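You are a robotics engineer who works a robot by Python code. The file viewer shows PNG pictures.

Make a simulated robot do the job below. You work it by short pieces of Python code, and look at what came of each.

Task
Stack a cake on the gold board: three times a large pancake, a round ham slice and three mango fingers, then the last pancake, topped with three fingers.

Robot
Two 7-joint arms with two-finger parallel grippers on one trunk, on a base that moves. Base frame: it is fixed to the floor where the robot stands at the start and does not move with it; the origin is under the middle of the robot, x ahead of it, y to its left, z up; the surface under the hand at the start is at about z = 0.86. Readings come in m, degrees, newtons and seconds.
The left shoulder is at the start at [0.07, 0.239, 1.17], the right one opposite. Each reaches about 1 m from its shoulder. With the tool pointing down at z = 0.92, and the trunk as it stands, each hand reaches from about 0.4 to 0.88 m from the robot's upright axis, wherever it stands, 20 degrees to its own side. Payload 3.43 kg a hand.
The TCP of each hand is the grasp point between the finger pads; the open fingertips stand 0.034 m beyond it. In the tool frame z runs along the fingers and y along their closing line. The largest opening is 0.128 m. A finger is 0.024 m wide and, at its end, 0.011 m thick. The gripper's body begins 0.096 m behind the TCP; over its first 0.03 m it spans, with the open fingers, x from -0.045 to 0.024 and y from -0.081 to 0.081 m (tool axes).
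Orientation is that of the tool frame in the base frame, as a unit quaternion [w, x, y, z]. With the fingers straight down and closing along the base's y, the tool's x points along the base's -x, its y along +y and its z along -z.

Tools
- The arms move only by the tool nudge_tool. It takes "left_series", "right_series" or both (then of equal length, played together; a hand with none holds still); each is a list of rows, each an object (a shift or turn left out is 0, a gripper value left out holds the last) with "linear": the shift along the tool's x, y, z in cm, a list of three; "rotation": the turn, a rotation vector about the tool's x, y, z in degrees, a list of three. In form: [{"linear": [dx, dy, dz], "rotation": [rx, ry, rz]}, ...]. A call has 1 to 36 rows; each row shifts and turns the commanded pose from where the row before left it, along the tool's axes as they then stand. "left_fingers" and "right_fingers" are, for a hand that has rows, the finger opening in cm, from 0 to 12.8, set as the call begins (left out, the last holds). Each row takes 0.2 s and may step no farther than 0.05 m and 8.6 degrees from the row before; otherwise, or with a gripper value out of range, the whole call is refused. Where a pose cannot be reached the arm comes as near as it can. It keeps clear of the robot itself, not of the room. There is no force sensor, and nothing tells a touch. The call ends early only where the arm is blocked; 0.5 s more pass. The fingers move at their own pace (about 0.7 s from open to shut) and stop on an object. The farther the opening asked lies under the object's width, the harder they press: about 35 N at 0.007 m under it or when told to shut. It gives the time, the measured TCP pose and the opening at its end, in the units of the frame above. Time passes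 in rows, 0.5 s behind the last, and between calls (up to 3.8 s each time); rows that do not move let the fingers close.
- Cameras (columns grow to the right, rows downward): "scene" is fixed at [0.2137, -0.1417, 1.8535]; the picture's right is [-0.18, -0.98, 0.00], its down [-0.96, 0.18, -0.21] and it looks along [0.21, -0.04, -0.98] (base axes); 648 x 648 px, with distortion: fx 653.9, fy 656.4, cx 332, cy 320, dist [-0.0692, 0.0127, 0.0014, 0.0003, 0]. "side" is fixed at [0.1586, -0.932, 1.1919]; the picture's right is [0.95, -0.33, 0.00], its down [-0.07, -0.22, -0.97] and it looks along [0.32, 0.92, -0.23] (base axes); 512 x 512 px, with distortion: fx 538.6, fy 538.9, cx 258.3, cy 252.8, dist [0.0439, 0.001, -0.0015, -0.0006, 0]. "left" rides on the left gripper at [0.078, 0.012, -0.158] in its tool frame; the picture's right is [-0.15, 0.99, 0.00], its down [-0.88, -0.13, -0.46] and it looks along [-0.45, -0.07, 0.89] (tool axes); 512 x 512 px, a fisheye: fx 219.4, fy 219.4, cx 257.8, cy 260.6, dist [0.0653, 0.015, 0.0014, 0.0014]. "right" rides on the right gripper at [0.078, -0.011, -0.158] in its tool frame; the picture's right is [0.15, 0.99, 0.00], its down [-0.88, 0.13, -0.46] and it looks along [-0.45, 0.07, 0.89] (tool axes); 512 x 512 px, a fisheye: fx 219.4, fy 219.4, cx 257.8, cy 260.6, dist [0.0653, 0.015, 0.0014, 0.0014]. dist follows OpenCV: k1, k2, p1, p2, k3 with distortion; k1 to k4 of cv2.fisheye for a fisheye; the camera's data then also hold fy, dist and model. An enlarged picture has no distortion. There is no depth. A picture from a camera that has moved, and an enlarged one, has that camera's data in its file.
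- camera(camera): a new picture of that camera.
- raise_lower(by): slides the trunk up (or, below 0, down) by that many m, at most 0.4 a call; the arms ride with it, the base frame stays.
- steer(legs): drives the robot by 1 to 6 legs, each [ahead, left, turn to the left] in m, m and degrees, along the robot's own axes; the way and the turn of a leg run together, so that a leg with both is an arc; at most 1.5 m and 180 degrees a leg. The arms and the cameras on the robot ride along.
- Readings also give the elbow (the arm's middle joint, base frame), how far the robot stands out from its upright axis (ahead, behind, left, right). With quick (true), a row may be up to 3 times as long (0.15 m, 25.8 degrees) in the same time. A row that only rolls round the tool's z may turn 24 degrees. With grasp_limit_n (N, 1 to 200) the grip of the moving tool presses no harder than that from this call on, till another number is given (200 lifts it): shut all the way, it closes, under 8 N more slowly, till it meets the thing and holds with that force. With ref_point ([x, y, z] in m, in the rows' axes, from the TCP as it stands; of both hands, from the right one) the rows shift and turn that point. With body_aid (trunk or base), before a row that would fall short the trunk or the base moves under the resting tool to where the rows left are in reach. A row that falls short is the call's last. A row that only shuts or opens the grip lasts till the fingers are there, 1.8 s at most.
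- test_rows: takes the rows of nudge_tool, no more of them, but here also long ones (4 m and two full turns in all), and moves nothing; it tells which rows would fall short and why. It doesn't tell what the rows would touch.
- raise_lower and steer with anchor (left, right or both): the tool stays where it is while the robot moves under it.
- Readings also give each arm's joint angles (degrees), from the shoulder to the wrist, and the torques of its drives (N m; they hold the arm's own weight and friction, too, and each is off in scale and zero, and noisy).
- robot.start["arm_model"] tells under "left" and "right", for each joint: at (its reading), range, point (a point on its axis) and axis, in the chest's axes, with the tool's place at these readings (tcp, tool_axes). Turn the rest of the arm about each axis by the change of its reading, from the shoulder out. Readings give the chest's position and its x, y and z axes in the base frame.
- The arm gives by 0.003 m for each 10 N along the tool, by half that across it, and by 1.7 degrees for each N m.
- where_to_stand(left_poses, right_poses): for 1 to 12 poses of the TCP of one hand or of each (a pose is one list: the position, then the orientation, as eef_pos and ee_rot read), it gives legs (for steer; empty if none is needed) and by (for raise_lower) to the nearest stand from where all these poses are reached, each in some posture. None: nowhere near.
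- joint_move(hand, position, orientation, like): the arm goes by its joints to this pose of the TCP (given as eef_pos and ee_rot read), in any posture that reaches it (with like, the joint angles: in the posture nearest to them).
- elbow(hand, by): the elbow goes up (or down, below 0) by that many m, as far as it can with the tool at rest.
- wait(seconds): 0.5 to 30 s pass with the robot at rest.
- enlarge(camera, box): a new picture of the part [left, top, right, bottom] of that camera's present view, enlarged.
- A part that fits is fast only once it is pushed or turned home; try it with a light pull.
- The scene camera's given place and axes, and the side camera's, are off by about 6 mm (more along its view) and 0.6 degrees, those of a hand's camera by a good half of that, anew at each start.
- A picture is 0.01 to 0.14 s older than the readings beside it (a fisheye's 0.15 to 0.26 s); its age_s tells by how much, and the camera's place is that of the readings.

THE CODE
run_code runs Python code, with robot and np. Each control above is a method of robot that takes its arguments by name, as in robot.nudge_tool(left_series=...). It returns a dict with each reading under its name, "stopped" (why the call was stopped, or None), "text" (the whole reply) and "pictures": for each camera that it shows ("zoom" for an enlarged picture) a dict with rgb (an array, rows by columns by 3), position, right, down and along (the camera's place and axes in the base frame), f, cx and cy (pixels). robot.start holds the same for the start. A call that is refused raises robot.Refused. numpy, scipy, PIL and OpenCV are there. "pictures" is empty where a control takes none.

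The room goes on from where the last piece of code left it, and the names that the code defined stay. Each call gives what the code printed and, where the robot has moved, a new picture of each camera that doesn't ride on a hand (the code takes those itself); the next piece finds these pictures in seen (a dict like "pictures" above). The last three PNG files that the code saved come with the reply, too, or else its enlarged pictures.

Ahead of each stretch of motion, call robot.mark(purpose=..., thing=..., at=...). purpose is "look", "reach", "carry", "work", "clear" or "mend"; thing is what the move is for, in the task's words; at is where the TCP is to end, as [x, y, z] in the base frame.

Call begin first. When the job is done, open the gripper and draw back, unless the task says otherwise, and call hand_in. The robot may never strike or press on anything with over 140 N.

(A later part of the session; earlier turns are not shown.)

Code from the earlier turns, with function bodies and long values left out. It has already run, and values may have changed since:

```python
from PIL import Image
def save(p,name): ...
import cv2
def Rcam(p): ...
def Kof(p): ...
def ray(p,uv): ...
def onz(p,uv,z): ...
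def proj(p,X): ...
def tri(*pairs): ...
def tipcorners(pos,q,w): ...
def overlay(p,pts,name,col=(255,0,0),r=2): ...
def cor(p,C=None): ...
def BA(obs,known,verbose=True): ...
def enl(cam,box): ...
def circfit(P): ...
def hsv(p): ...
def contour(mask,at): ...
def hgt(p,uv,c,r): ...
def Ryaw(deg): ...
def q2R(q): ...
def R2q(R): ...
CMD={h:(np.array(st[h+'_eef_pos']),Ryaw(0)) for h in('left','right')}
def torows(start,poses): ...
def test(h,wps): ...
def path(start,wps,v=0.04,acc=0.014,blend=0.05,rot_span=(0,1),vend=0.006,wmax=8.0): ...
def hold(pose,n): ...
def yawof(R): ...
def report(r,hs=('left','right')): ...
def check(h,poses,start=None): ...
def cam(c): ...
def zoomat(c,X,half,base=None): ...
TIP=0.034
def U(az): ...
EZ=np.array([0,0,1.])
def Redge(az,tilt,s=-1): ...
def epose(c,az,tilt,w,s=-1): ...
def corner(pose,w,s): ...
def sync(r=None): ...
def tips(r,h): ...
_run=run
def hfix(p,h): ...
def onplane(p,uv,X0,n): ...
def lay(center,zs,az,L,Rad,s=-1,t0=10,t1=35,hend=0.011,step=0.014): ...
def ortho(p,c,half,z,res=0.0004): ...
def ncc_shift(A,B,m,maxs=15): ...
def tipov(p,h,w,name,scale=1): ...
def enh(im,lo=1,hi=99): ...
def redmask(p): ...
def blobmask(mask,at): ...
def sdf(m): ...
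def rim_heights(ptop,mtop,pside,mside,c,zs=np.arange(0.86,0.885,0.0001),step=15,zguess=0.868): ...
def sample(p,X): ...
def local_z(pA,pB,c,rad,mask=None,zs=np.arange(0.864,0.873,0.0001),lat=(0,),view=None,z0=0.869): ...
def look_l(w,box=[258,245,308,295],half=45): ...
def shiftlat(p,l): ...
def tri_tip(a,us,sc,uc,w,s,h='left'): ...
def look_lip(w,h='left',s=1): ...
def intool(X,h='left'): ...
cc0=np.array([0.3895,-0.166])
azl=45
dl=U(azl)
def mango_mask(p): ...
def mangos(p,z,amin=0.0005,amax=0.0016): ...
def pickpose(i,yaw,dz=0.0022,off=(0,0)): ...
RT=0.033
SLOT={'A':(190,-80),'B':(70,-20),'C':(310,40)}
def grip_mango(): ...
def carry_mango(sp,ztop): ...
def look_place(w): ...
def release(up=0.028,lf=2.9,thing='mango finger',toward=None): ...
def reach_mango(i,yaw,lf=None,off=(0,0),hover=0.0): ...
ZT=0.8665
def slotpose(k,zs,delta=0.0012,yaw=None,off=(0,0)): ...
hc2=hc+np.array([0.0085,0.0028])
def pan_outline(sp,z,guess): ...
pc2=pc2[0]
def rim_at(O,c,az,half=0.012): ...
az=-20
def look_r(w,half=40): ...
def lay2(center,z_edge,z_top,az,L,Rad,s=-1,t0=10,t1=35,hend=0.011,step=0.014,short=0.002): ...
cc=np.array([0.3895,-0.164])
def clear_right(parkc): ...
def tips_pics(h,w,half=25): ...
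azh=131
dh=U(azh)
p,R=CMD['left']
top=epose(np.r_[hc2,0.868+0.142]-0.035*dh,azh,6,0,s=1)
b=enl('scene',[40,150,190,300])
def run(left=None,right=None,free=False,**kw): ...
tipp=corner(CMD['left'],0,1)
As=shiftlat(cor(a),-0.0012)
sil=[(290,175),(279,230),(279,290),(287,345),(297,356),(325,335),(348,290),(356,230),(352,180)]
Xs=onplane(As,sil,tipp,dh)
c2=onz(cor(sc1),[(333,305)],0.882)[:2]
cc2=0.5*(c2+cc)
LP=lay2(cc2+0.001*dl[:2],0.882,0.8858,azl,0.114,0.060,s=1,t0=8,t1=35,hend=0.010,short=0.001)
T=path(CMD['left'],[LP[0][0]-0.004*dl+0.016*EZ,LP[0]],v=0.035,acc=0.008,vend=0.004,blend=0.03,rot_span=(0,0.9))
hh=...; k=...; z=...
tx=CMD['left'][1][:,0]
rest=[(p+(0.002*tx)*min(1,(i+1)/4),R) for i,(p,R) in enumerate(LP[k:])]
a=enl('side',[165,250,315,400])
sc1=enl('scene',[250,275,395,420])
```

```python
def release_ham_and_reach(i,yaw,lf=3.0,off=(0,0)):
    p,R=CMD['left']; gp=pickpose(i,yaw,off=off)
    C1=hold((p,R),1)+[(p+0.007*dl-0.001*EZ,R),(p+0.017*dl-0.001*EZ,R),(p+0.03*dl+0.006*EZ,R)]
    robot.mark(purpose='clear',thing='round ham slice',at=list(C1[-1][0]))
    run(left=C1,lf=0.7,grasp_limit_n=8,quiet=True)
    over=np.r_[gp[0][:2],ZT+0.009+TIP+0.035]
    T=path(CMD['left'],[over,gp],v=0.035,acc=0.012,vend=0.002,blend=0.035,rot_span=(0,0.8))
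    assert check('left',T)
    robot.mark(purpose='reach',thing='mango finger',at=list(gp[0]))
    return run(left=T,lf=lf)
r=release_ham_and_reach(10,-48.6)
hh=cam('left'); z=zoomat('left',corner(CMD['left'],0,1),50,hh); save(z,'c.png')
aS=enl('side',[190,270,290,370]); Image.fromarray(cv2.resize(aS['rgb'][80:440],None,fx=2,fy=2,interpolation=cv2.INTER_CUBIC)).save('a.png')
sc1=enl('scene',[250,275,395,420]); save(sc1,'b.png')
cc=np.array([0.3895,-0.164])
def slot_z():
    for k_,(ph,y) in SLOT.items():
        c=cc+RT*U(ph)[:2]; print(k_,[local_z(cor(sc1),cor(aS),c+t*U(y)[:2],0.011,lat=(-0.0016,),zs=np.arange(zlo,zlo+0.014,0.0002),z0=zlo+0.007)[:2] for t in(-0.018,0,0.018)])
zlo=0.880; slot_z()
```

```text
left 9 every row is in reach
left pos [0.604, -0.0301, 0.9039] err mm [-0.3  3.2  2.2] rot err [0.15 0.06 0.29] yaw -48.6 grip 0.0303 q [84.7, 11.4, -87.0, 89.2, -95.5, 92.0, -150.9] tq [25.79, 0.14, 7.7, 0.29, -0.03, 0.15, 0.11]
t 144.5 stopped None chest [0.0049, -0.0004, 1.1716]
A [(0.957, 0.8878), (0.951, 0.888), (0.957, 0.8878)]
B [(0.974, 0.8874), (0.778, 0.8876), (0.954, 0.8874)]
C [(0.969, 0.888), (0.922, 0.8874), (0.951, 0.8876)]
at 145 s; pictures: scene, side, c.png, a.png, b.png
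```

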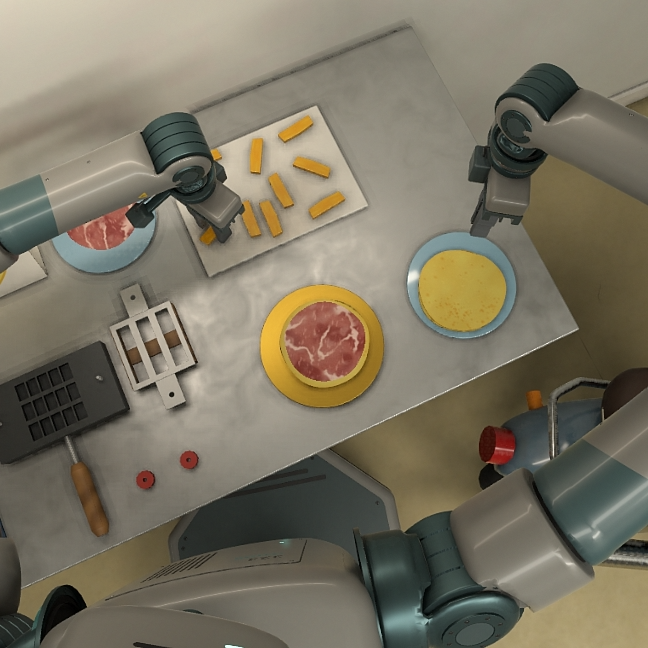

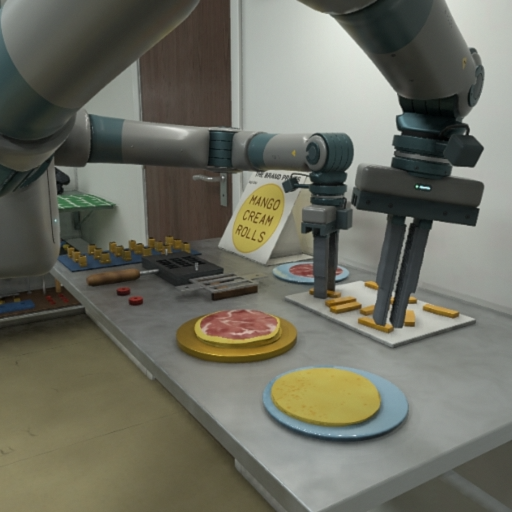

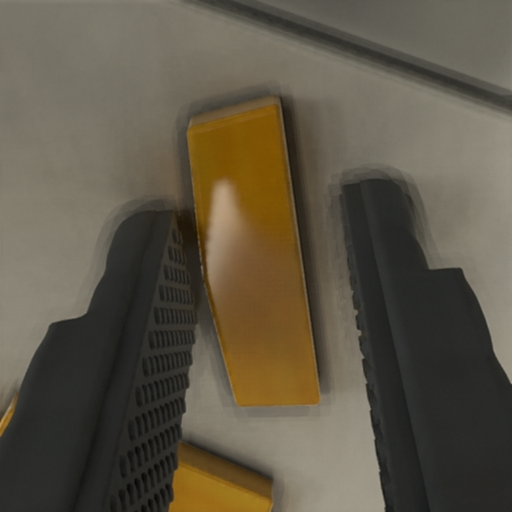

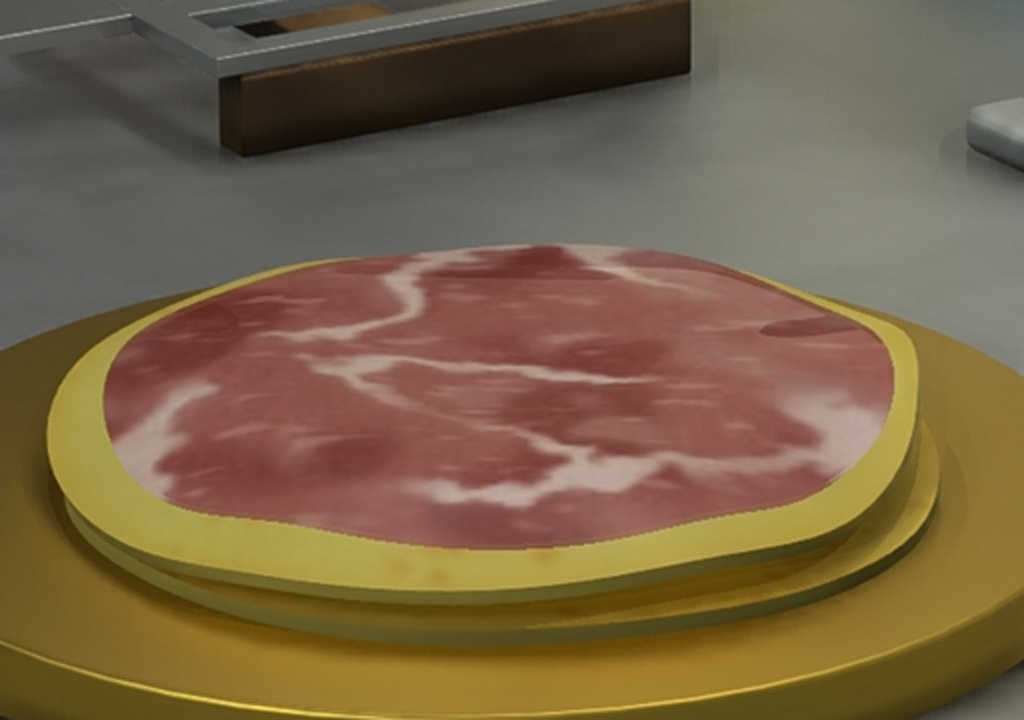

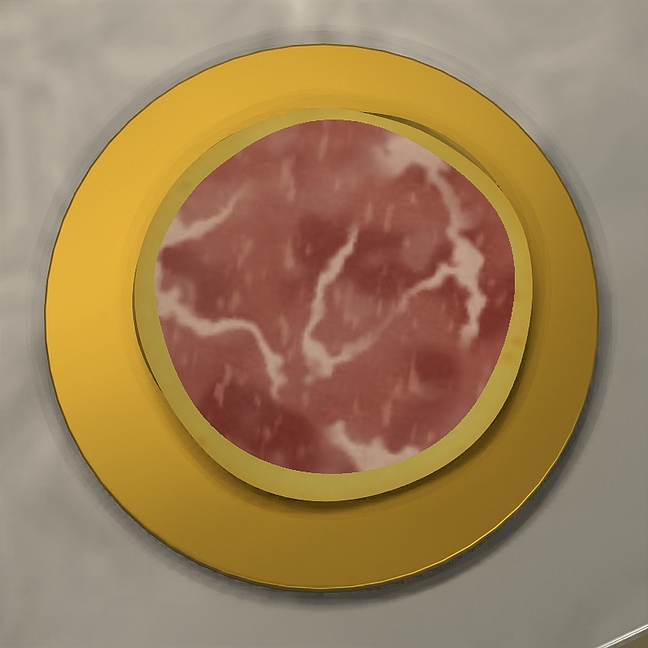

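```python
cc=np.array([0.3885,-0.164])
w=grip_mango()
r=carry_mango(slotpose('A',0.8879,delta=-0.0005),0.897)
def look_place(w,zc=0.888):
    a=zoomat('side',np.r_[cc,zc],50); tipov(cor(a),'left',w+0.002,'a.png',1.6); return a
a1=look_place(w)
hh=cam('left'); z=zoomat('left',corner(CMD['left'],0,1),75,hh); save(z,'b.png')
```

```text
grip 0.0184 146.2
left 13 every row is in reach
left pos [0.3554, -0.1681, 0.9239] err mm [-1.9  1.7  3.2] rot err [ 0.09 -0.07  0.23] yaw -80.0 grip 0.0184 q [85.8, -8.5, -88.5, 111.0, -93.4, 93.5, -140.5] tq [19.41, -1.76, 6.76, -0.72, -0.14, 0.23, -0.05]
t 149.3 stopped None chest [0.0048, -0.0029, 1.1728]
at 149 s; pictures: scene, side, a.png, b.png
```

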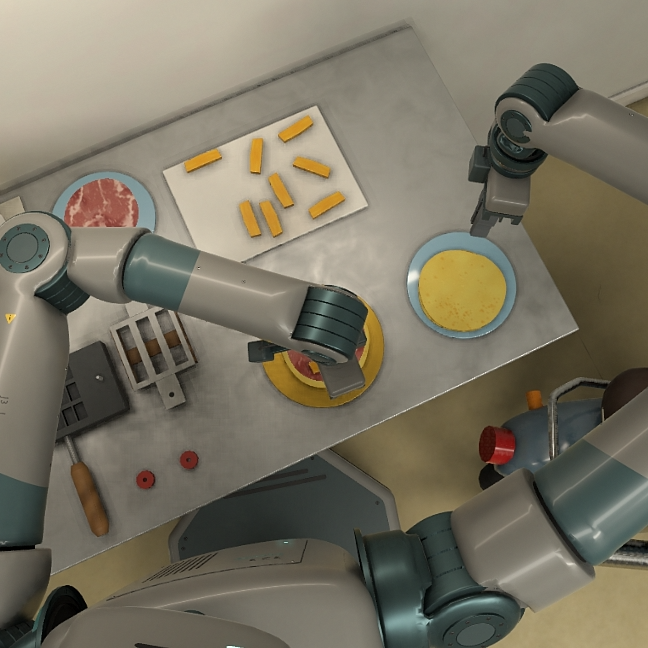

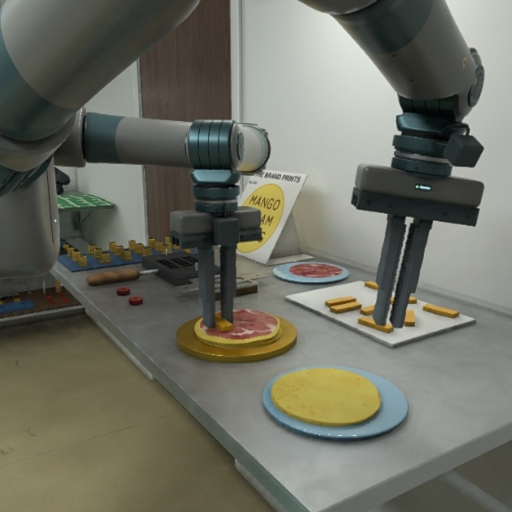

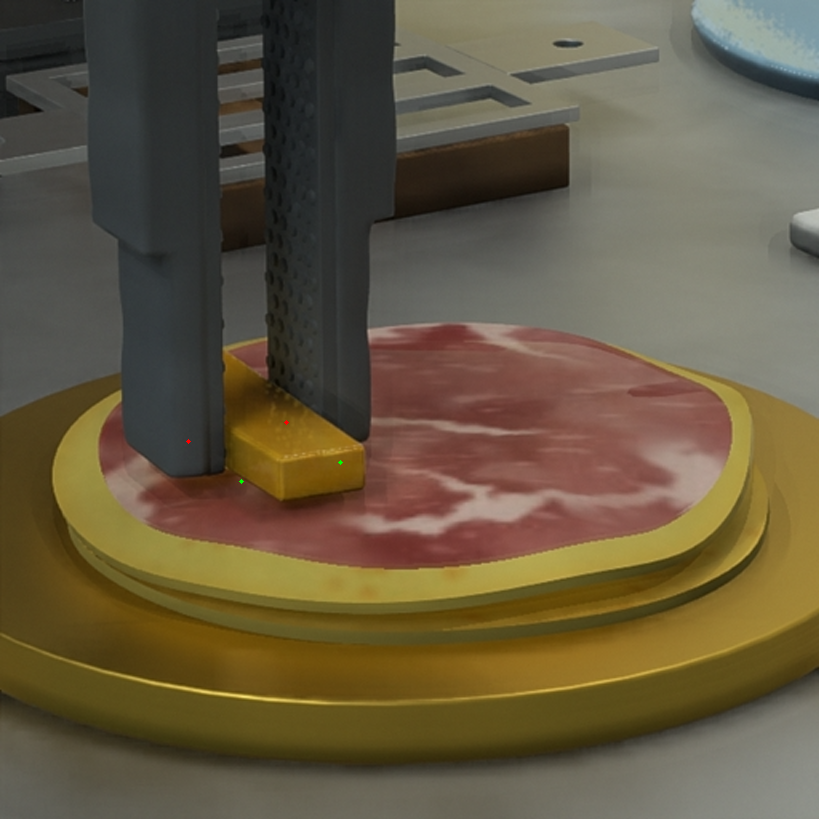

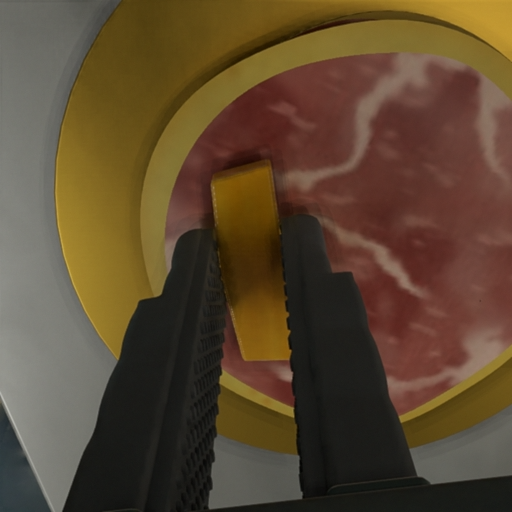

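```python
release()
r=reach_mango(1,-13.2)
a2=zoomat('side',np.r_[cc,0.888],50); Image.fromarray(np.hstack([a1['rgb'],a2['rgb']])).save('b.png')
hh=cam('left'); z=zoomat('left',corner(CMD['left'],0,1),50,hh); save(z,'c.png')
w=grip_mango()
r=carry_mango(slotpose('B',0.8875,delta=-0.0005,off=(0.001,0)),0.897)
a1=look_place(w)
```

```text
left 14 every row is in reach
left pos [0.7123, -0.1147, 0.9037] err mm [-2.6  0.6  2. ] rot err [ 0.13  0.1  -0.01] yaw -13.2 grip 0.0294 q [86.5, -8.7, -87.8, 45.9, -94.4, 89.3, -138.6] tq [27.73, -2.62, 4.98, -1.19, -0.07, 0.08, 0.09]
t 154.2 stopped None chest [0.0044, -0.0033, 1.1714]
grip 0.0185 155.2
left 14 every row is in reach
left pos [0.4037, -0.1328, 0.9257] err mm [1.6 0.3 5.4] rot err [-0.02 -0.11 -0.04] yaw -20.0 grip 0.0186 q [86.1, -1.9, -87.7, 110.6, -93.1, 93.8, -87.7] tq [19.71, -2.3, 6.39, -1.45, -0.13, -0.02, -0.03]
t 158.3 stopped None chest [0.0034, -0.0025, 1.1689]
at 158 s; pictures: scene, side, b.png, c.png, a.png
```

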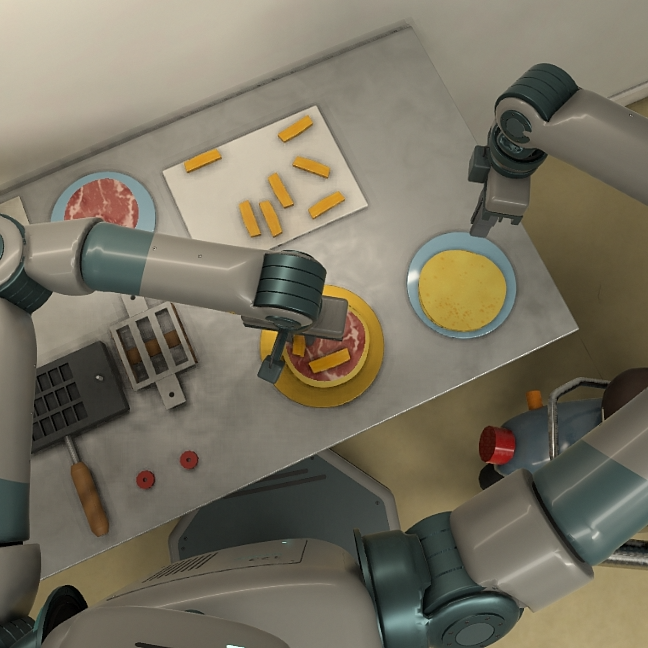

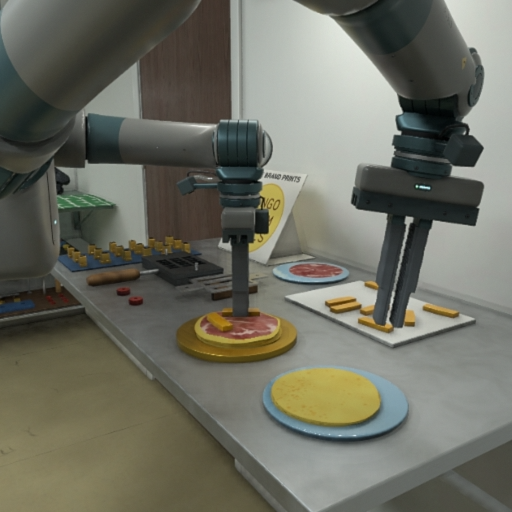

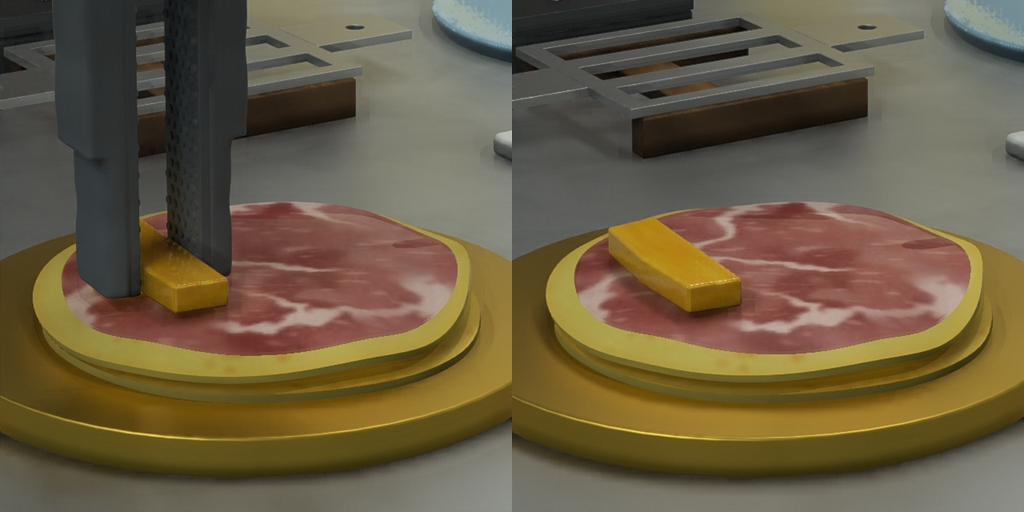

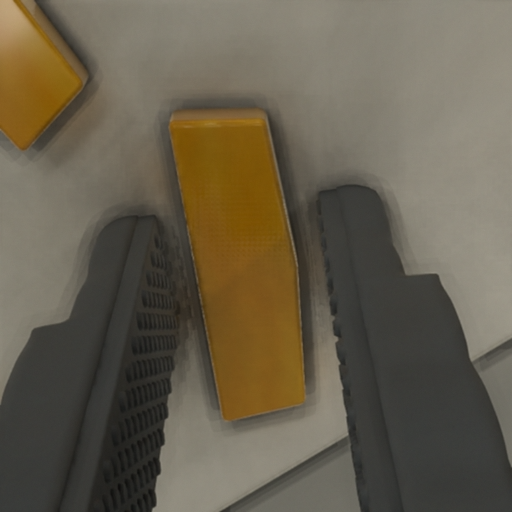

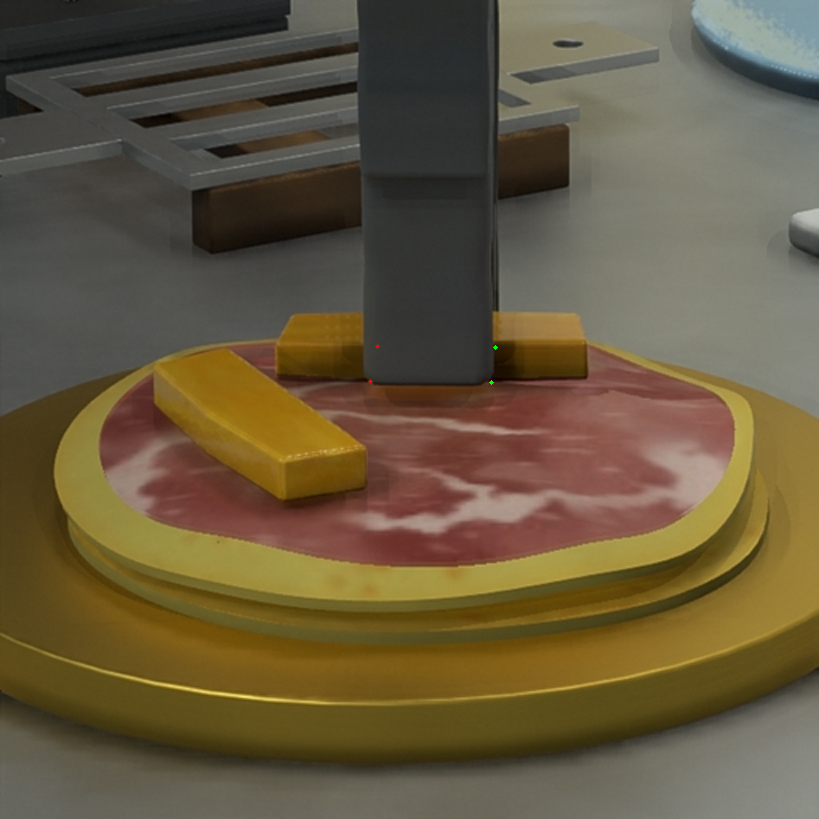

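```python
release()
r=reach_mango(5,17.0,lf=2.8,off=-0.0008*U(107)[:2])
hh=cam('left'); z=zoomat('left',corner(CMD['left'],0,1),50,hh); save(z,'c.png')
w=grip_mango()
r=carry_mango(slotpose('C',0.8877,delta=0.0015,off=(0.001,0)),0.897)
a1=look_place(w)
```

```text
left 11 every row is in reach
left pos [0.6488, -0.1424, 0.9126] err mm [ 1.8  2.4 10.9] rot err [0.31 0.28 0.36] yaw 17.0 grip 0.0283 q [86.7, -6.5, -87.7, 61.6, -94.2, 91.1, -94.7] tq [16.41, -1.82, 0.15, -0.69, 0.12, -0.34, 0.01]
t 162.3 stopped None chest [0.0017, -0.0015, 1.1705]
Traceback (most recent call last):
  File "code84", line 3, in <module>
    r=reach_mango(5,17.0,lf=2.8,off=-0.0008*U(107)[:2])
  File "code61", line 12, in reach_mango
    return run(left=T,lf=lf)
  File "code79", line 5, in run
    if s and np.linalg.norm(np.array(r[h+'_eef_pos'])-CMD[h][0])>0.007: raise RuntimeError('large error '+h+str(np.array(r[h+'_eef_pos'])-CMD[h][0]))
                                                                        ^^^^^^^^^^^^^^^^^^^^^^^^^^^^^^^^^^^^^^^^^^^^^^^^^^^^^^^^^^^^^^^^^^^^^^^^^^^^^
RuntimeError: large error left[0.0018 0.0024 0.0109]
at 162 s; pictures: scene, side
```

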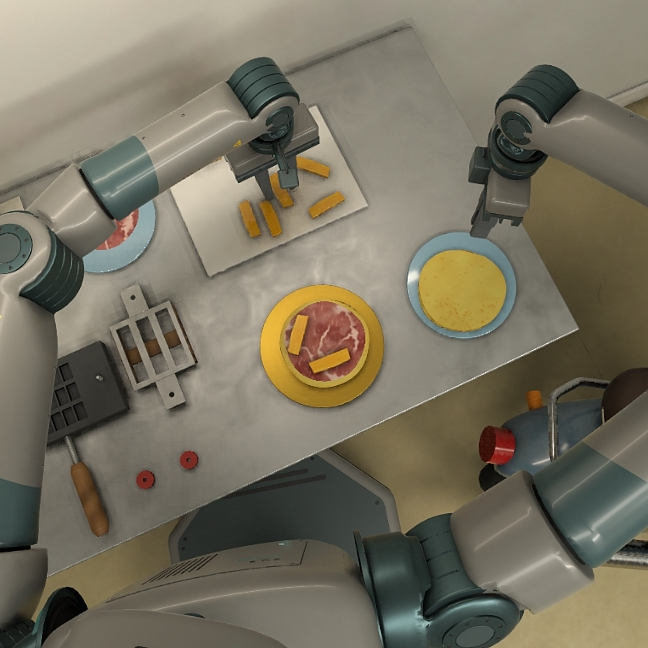

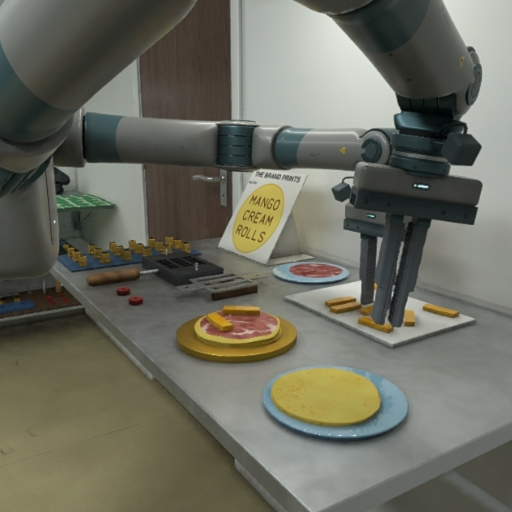

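```python
hh=cam('left'); z=zoomat('left',corner(CMD['left'],0,1),50,hh); save(z,'a.png')
aS=enl('side',[190,270,290,370]); Image.fromarray(cv2.resize(aS['rgb'][60:440],None,fx=2,fy=2,interpolation=cv2.INTER_CUBIC)).save('b.png')
sc1=enl('scene',[250,275,395,420]); save(sc1,'c.png')
for m in mangos(cor(sc1),0.893): print(m['c'],m['ang'],m['L'],m['W'])
```

```text
[ 0.4058 -0.1295] -25.373619136875107 0.06252049833885534 0.019680741789203475
[ 0.3567 -0.1697] -79.3751089762377 0.06169152798962481 0.020152668946382495
at 162 s; pictures: a.png, b.png, c.png
```

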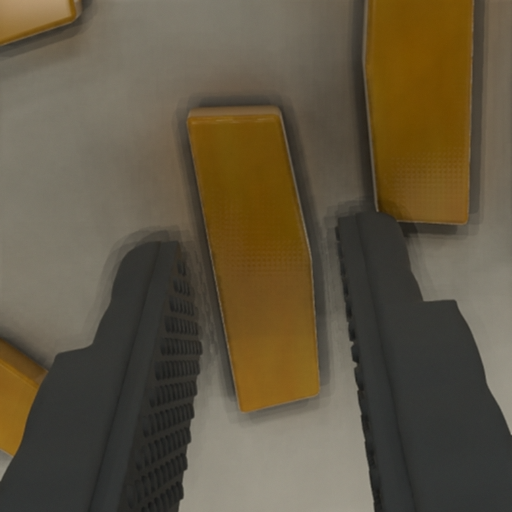

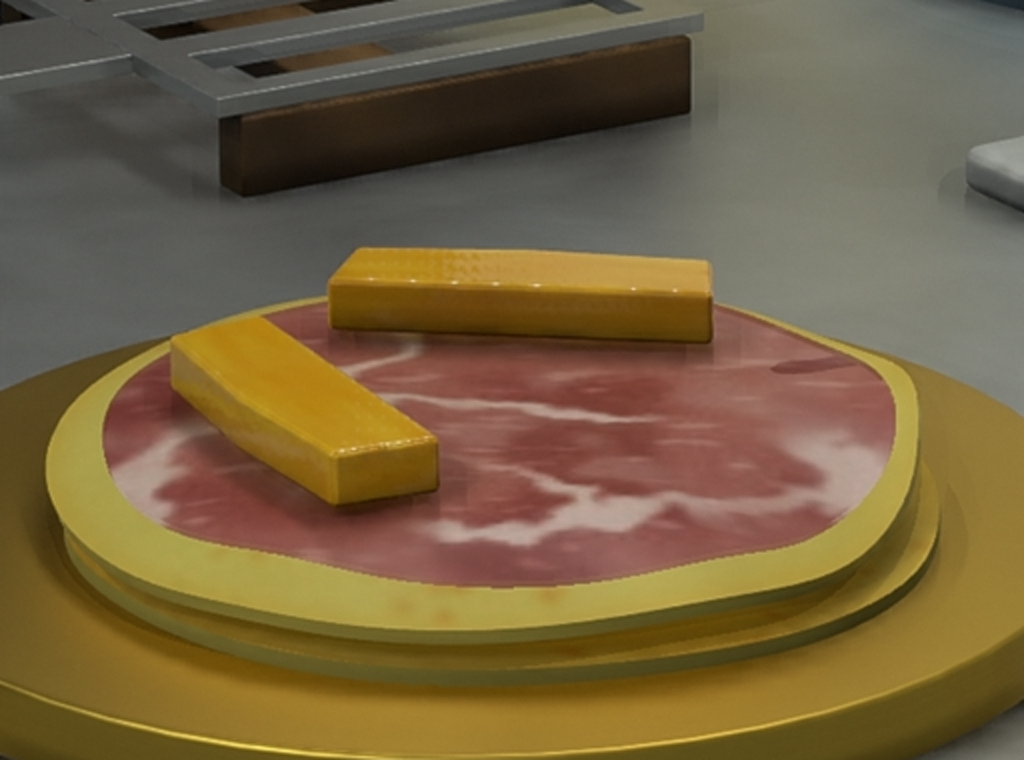

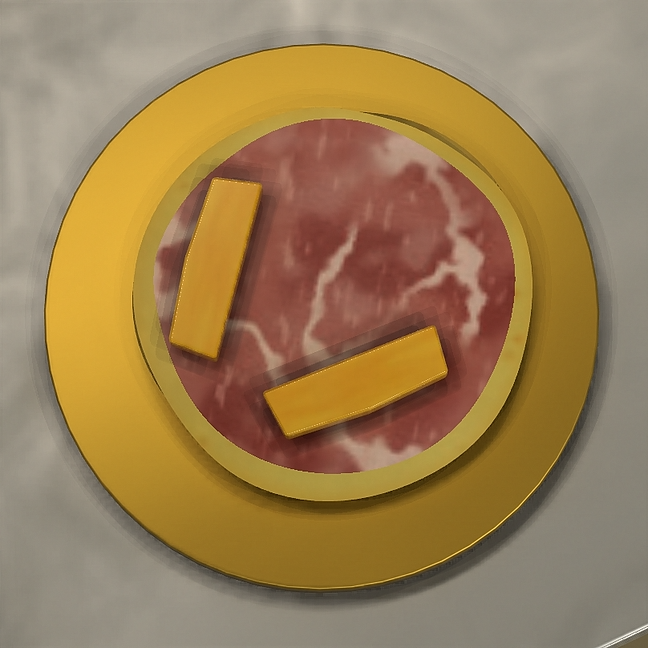

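```python
p,R=CMD['left']; u5=U(17)
Q=[(p+0.008*EZ,R),(p+0.0125*EZ+0.0005*u5,R),(p+0.0125*EZ+0.0045*u5,R),(p+0.006*EZ+0.0055*u5,R),(p+0.001*EZ+0.0055*u5,R),(p+0.0055*u5,R)]
robot.mark(purpose='mend',thing='mango finger',at=list(Q[-1][0]))
r=run(left=Q)
hh=cam('left'); z=zoomat('left',corner(CMD['left'],0,1),50,hh); save(z,'c.png')
def mango_in_hand(z):
    zf=cor(hfix(z,'left')); ms=mangos(zf,corner(CMD['left'],0,1)[2]+0.005,amin=0.0003)
    t=corner(CMD['left'],0,1); m=min(ms,key=lambda m:np.linalg.norm(m['c']-t[:2])); v=CMD['left'][1].T@np.r_[m['c']-t[:2],0]; print('mango in tool mm',(v*1000).round(1),'L %.1f'%(m['L']*1000)); return v
v=mango_in_hand(z)
w=grip_mango()
r=carry_mango(slotpose('C',0.8877,delta=0.0018,off=np.array([0.001,0])+0.0055*U(40)[:2]),0.897)
a1=look_place(w)
```

```text
left pos [0.653, -0.1426, 0.9041] err mm [0.7 0.6 2.4] rot err [0.1  0.13 0.14] yaw 17.0 grip 0.0283 q [86.2, -6.3, -88.0, 61.6, -94.5, 90.3, -95.0] tq [26.24, -2.24, 5.09, -0.64, -0.09, 0.13, 0.02]
t 163.8 stopped None chest [0.0054, -0.0022, 1.1697]
mango in tool mm [10.1  0.3 -0. ] L 60.3
grip 0.0183 164.8
left 12 every row is in reach
left pos [0.4165, -0.1836, 0.9247] err mm [0.2 2.2 1.9] rot err [ 0.08 -0.22  0.24] yaw 40.0 grip 0.0183 q [86.3, -8.2, -87.5, 100.9, -93.4, 93.8, -30.9] tq [20.93, -0.61, 6.37, -0.93, -0.11, 0.0, 0.01]
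t 167.6 stopped None chest [0.0045, -0.0033, 1.1673]
at 168 s; pictures: scene, side, c.png, a.png
```

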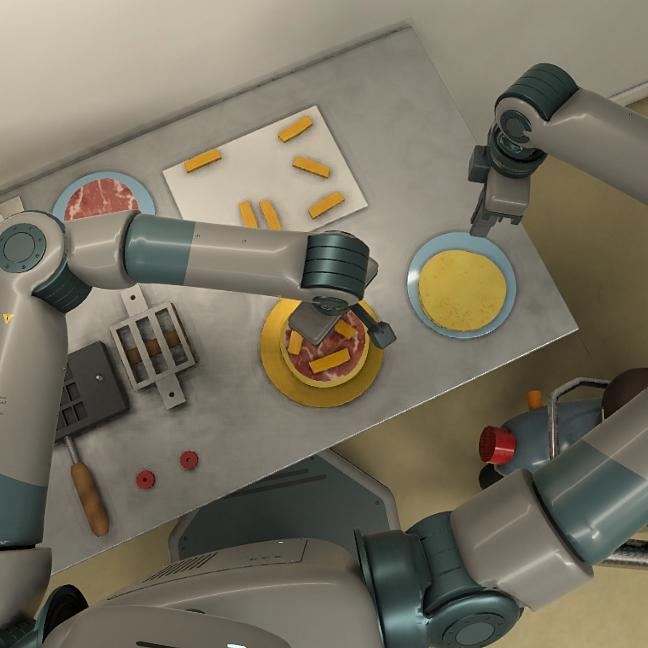

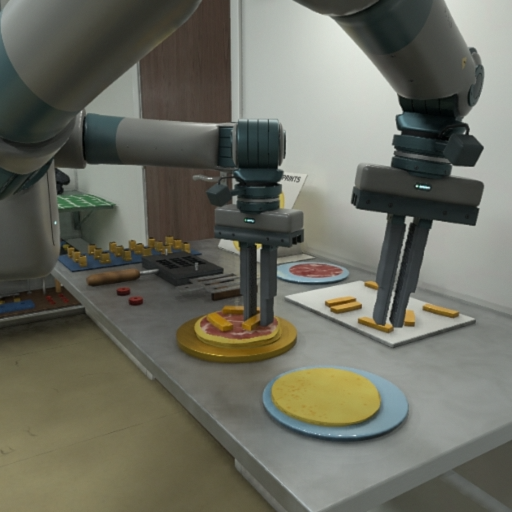

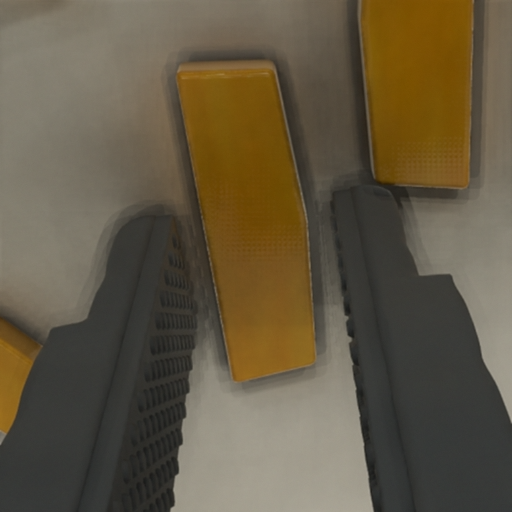

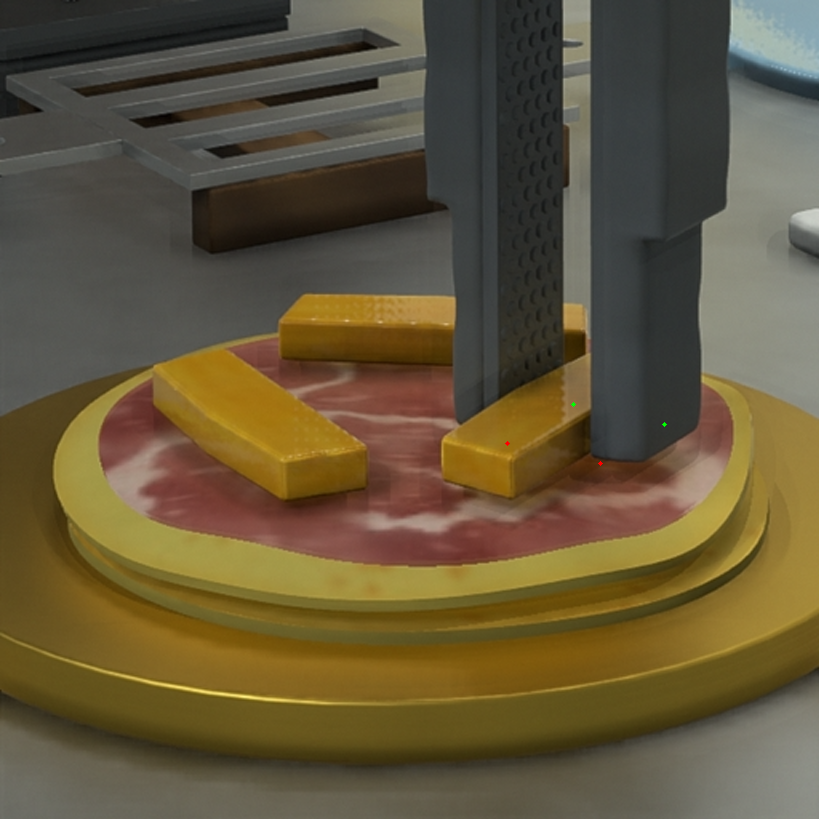

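```python
release()
m3=blobmask(redmask(b),(260,330))
hc3=hc2+np.array([0.010,0.0])
hov=epose(np.r_[hc3,0.867+0.035]+0.064*U(150),150,2,0.03,s=1)
T=path(CMD['left'],[hov[0]+0.02*EZ-0.03*U(50),hov],v=0.04,acc=0.013,vend=0.004,blend=0.035)
assert check('left',T)
robot.mark(purpose='clear',thing='mango finger',at=list(hov[0]))
r=run(left=T)
a=zoomat('side',np.r_[cc,0.888],50); Image.fromarray(cv2.resize(a['rgb'],None,fx=1.6,fy=1.6)).save('a.png')
sc1=enl('scene',[250,275,395,420]); save(sc1,'b.png')
for m in mangos(cor(sc1),0.893): print(m['c'],m['ang'],m['L'],m['W'])
sp=enl('scene',[395,215,535,355]); ss=enl('side',[262,335,412,485])
hR=cam('right'); zR=zoomat('right',np.r_[pc2,0.871],65,hR)
Image.fromarray(np.hstack([cv2.resize(sp['rgb'],(512,512)),zR['rgb'],ss['rgb']])).save('c.png')
zt=local_z(cor(sp),cor(ss),pc2+[-0.025,-0.01],0.035,lat=np.arange(-0.002,0.0021,0.0004),zs=np.arange(0.867,0.876,0.0002)); print('top',zt)
O=pan_outline(sp,zt[1],pc2); pc3=circfit(O); print(pc3); pc3=pc3[0]
for a_ in(-40,-30,-20,-10,0,10): print(a_,rim_at(O,pc3,a_))
```

```text
left 14 every row is in reach
left pos [0.6182, 0.1749, 0.9372] err mm [-0.1  3.5  0.7] rot err [-0.14  0.28 -0.1 ] yaw 60.0 grip 0.0295 q [85.0, 36.4, -81.8, 101.3, -94.2, 94.2, -55.6] tq [23.58, -0.26, 7.14, -0.49, 0.0, 0.11, 0.01]
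t 172.3 stopped None chest [0.0041, -0.0013, 1.1719]
[ 0.4107 -0.1898] 40.05281139699826 0.06150740286472664 0.01992232195948941
[ 0.4058 -0.1295] -25.278444205414253 0.06252199473233294 0.01968726805132115
[ 0.3567 -0.1697] -79.39279169823384 0.06169154579172481 0.020085620864345316
top (0.971, 0.8716, -0.0008)
(array([ 0.4298, -0.3912]), np.float64(0.06719579269221064), np.float64(0.0035507271615332903))
-40 0.06603335476965662
-30 0.06457442491542296
-20 0.06481165292562602
-10 0.0649382051672362
0 0.06619277156544812
10 0.06743978421839059
at 172 s; pictures: scene, side, a.png, b.png, c.png
```

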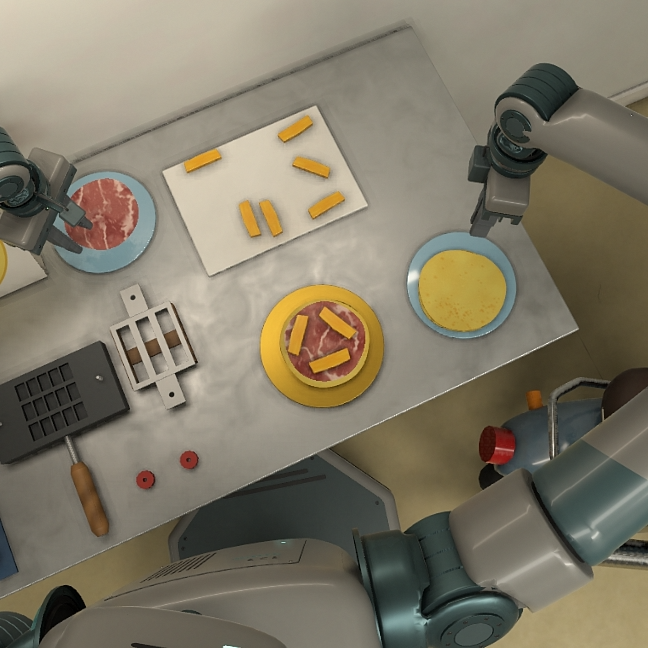

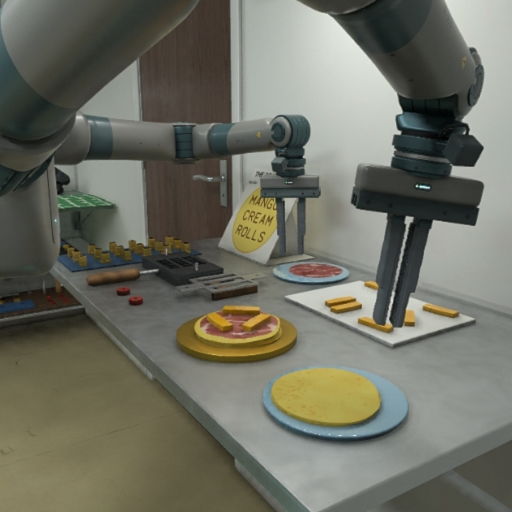

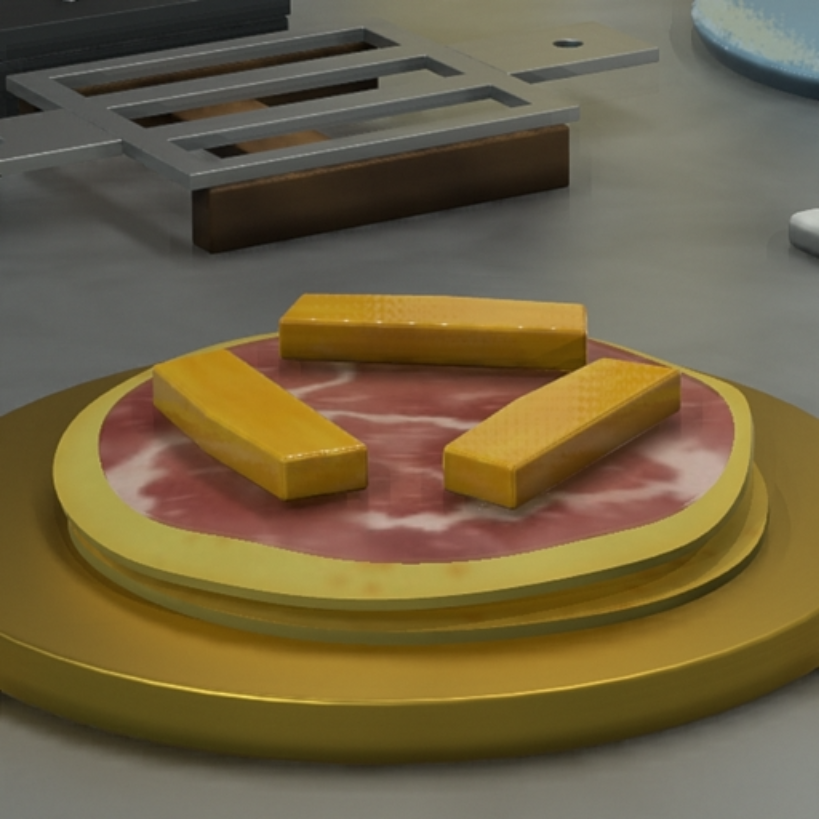

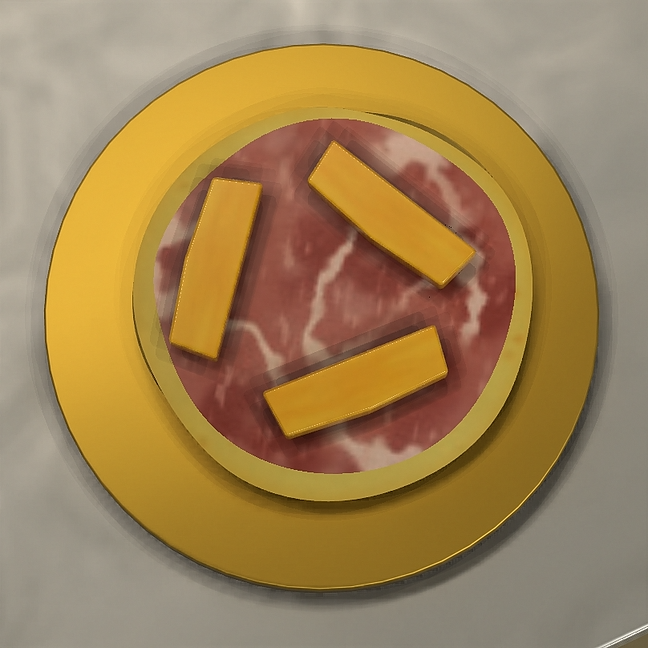

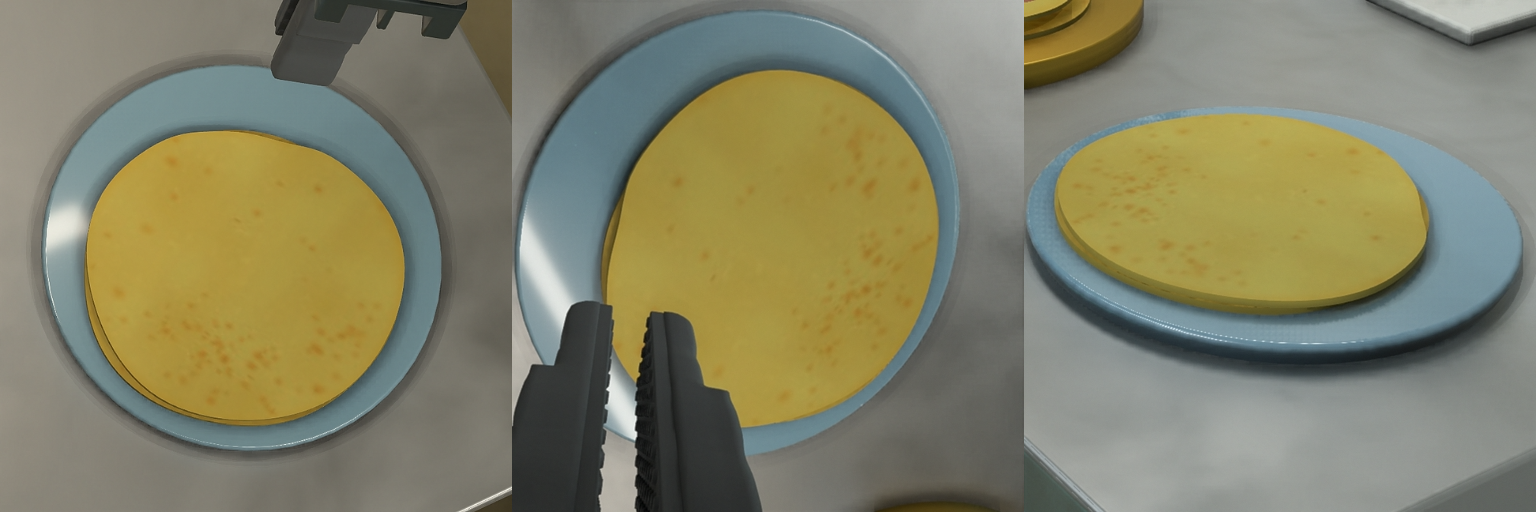

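```python
az3=-50; d3=U(az3); rr0=rim_at(O,pc3,az3); W=0.032; tp=3.5; zs3=0.8716
g0=epose(np.r_[pc3,zs3-0.0002-W*np.sin(np.radians(tp))]+(rr0+0.003)*d3,az3,tp,W)
robot.mark(purpose='reach',thing='large pancake',at=list(g0[0]))
r=run(right=path(CMD['right'],[g0[0]+0.015*EZ+0.001*d3,g0],v=0.025,acc=0.009,vend=0.001,blend=0.012,rot_span=(0,0.85)),rf=W*100,grasp_limit_n=8)
d=d3
a,z,s=look_r(W); print(corner(CMD['right'],W,-1),corner(CMD['right'],W,1))
```

```text
right pos [0.4648, -0.4347, 0.9058] err mm [-1.2 -0.4  1.4] rot err [-0.25  0.1  -0.11] yaw 40.0 grip 0.0319 q [-43.5, 114.4, 25.7, 119.3, 99.9, -64.0, 0.6] tq [16.33, 10.46, 9.11, -3.36, -0.13, 0.07, -0.13]
t 174.0 stopped None chest [0.0047, -0.0019, 1.1694]
[ 0.4749 -0.445   0.8694] [ 0.4544 -0.4205  0.8714]
at 174 s; pictures: scene, side, a.png, b.png, c.png
```

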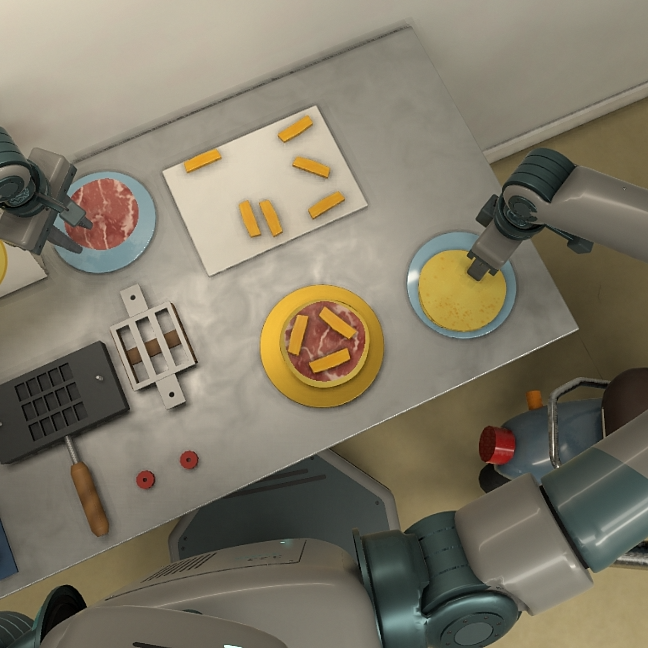

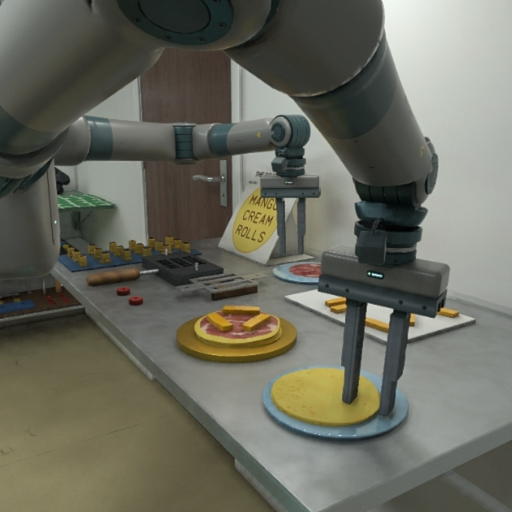

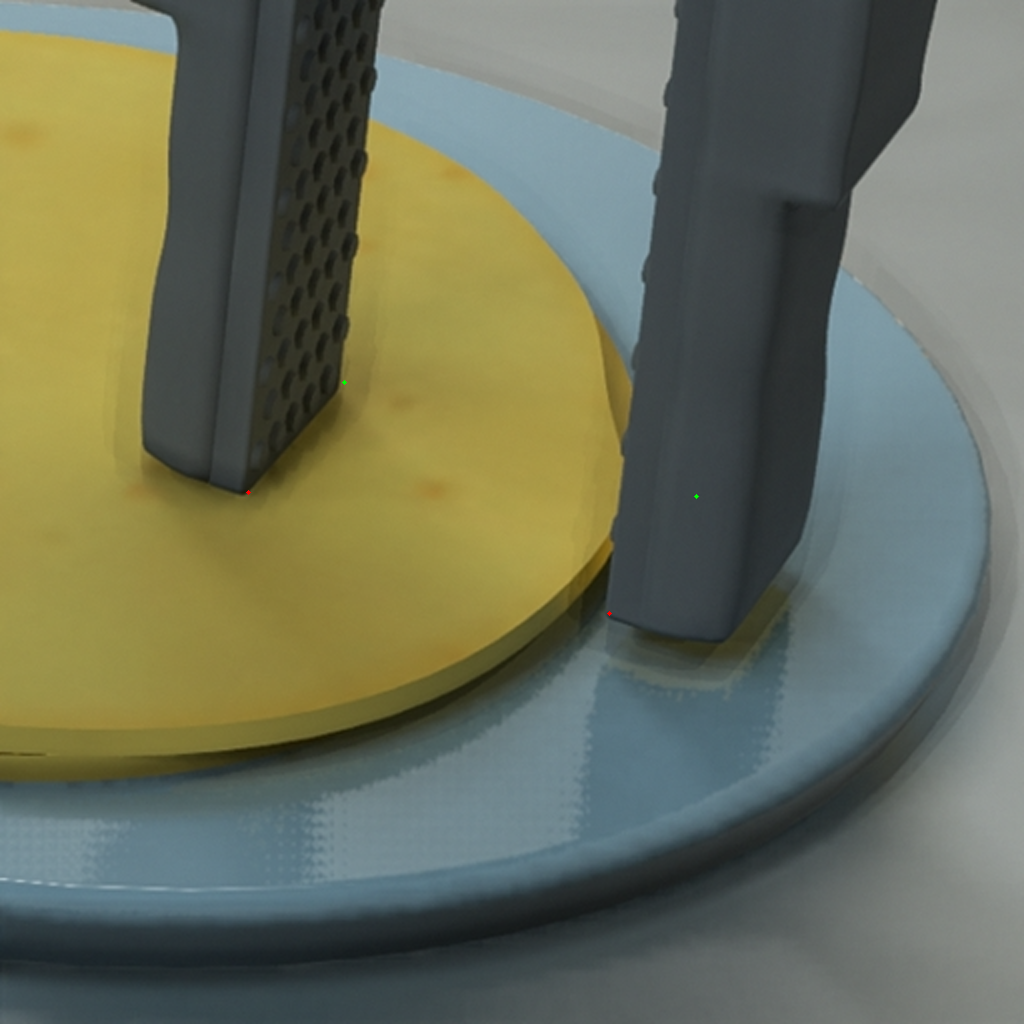

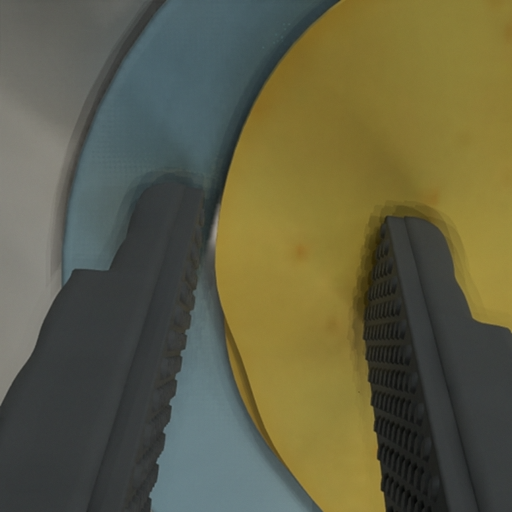

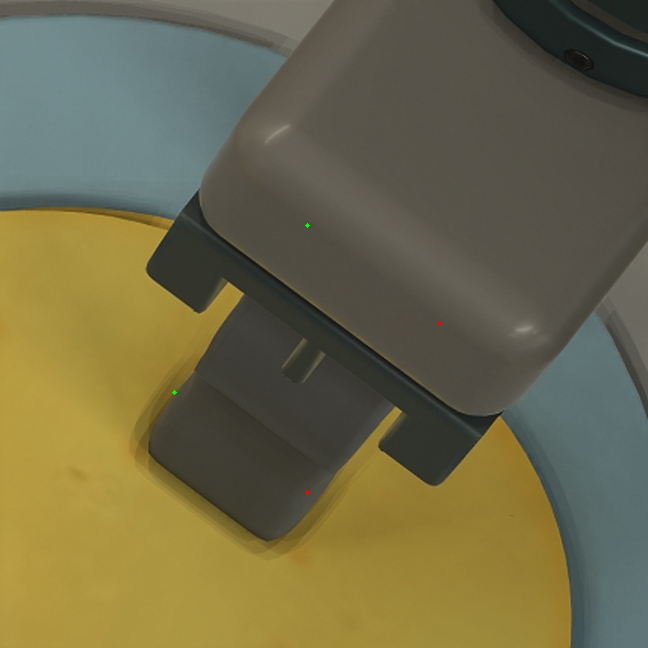

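```python
import inspect
print(CMD, az, d, az3, tp, W)
look_r(0.032)
```

```text
{'left': (array([0.6183, 0.1714, 0.9365]), array([[-0.5   , -0.8655,  0.0302],
       [-0.866 ,  0.4997, -0.0174],
       [-0.    , -0.0349, -0.9994]])), 'right': (array([ 0.466 , -0.4343,  0.9044]), array([[-0.766 , -0.6416, -0.0392],
       [-0.6428,  0.7646,  0.0468],
       [ 0.    ,  0.061 , -0.9981]]))} -20 [ 0.6428 -0.766   0.    ] -50 3.5 0.032
at 174 s; pictures: a.png, b.png, c.png
```

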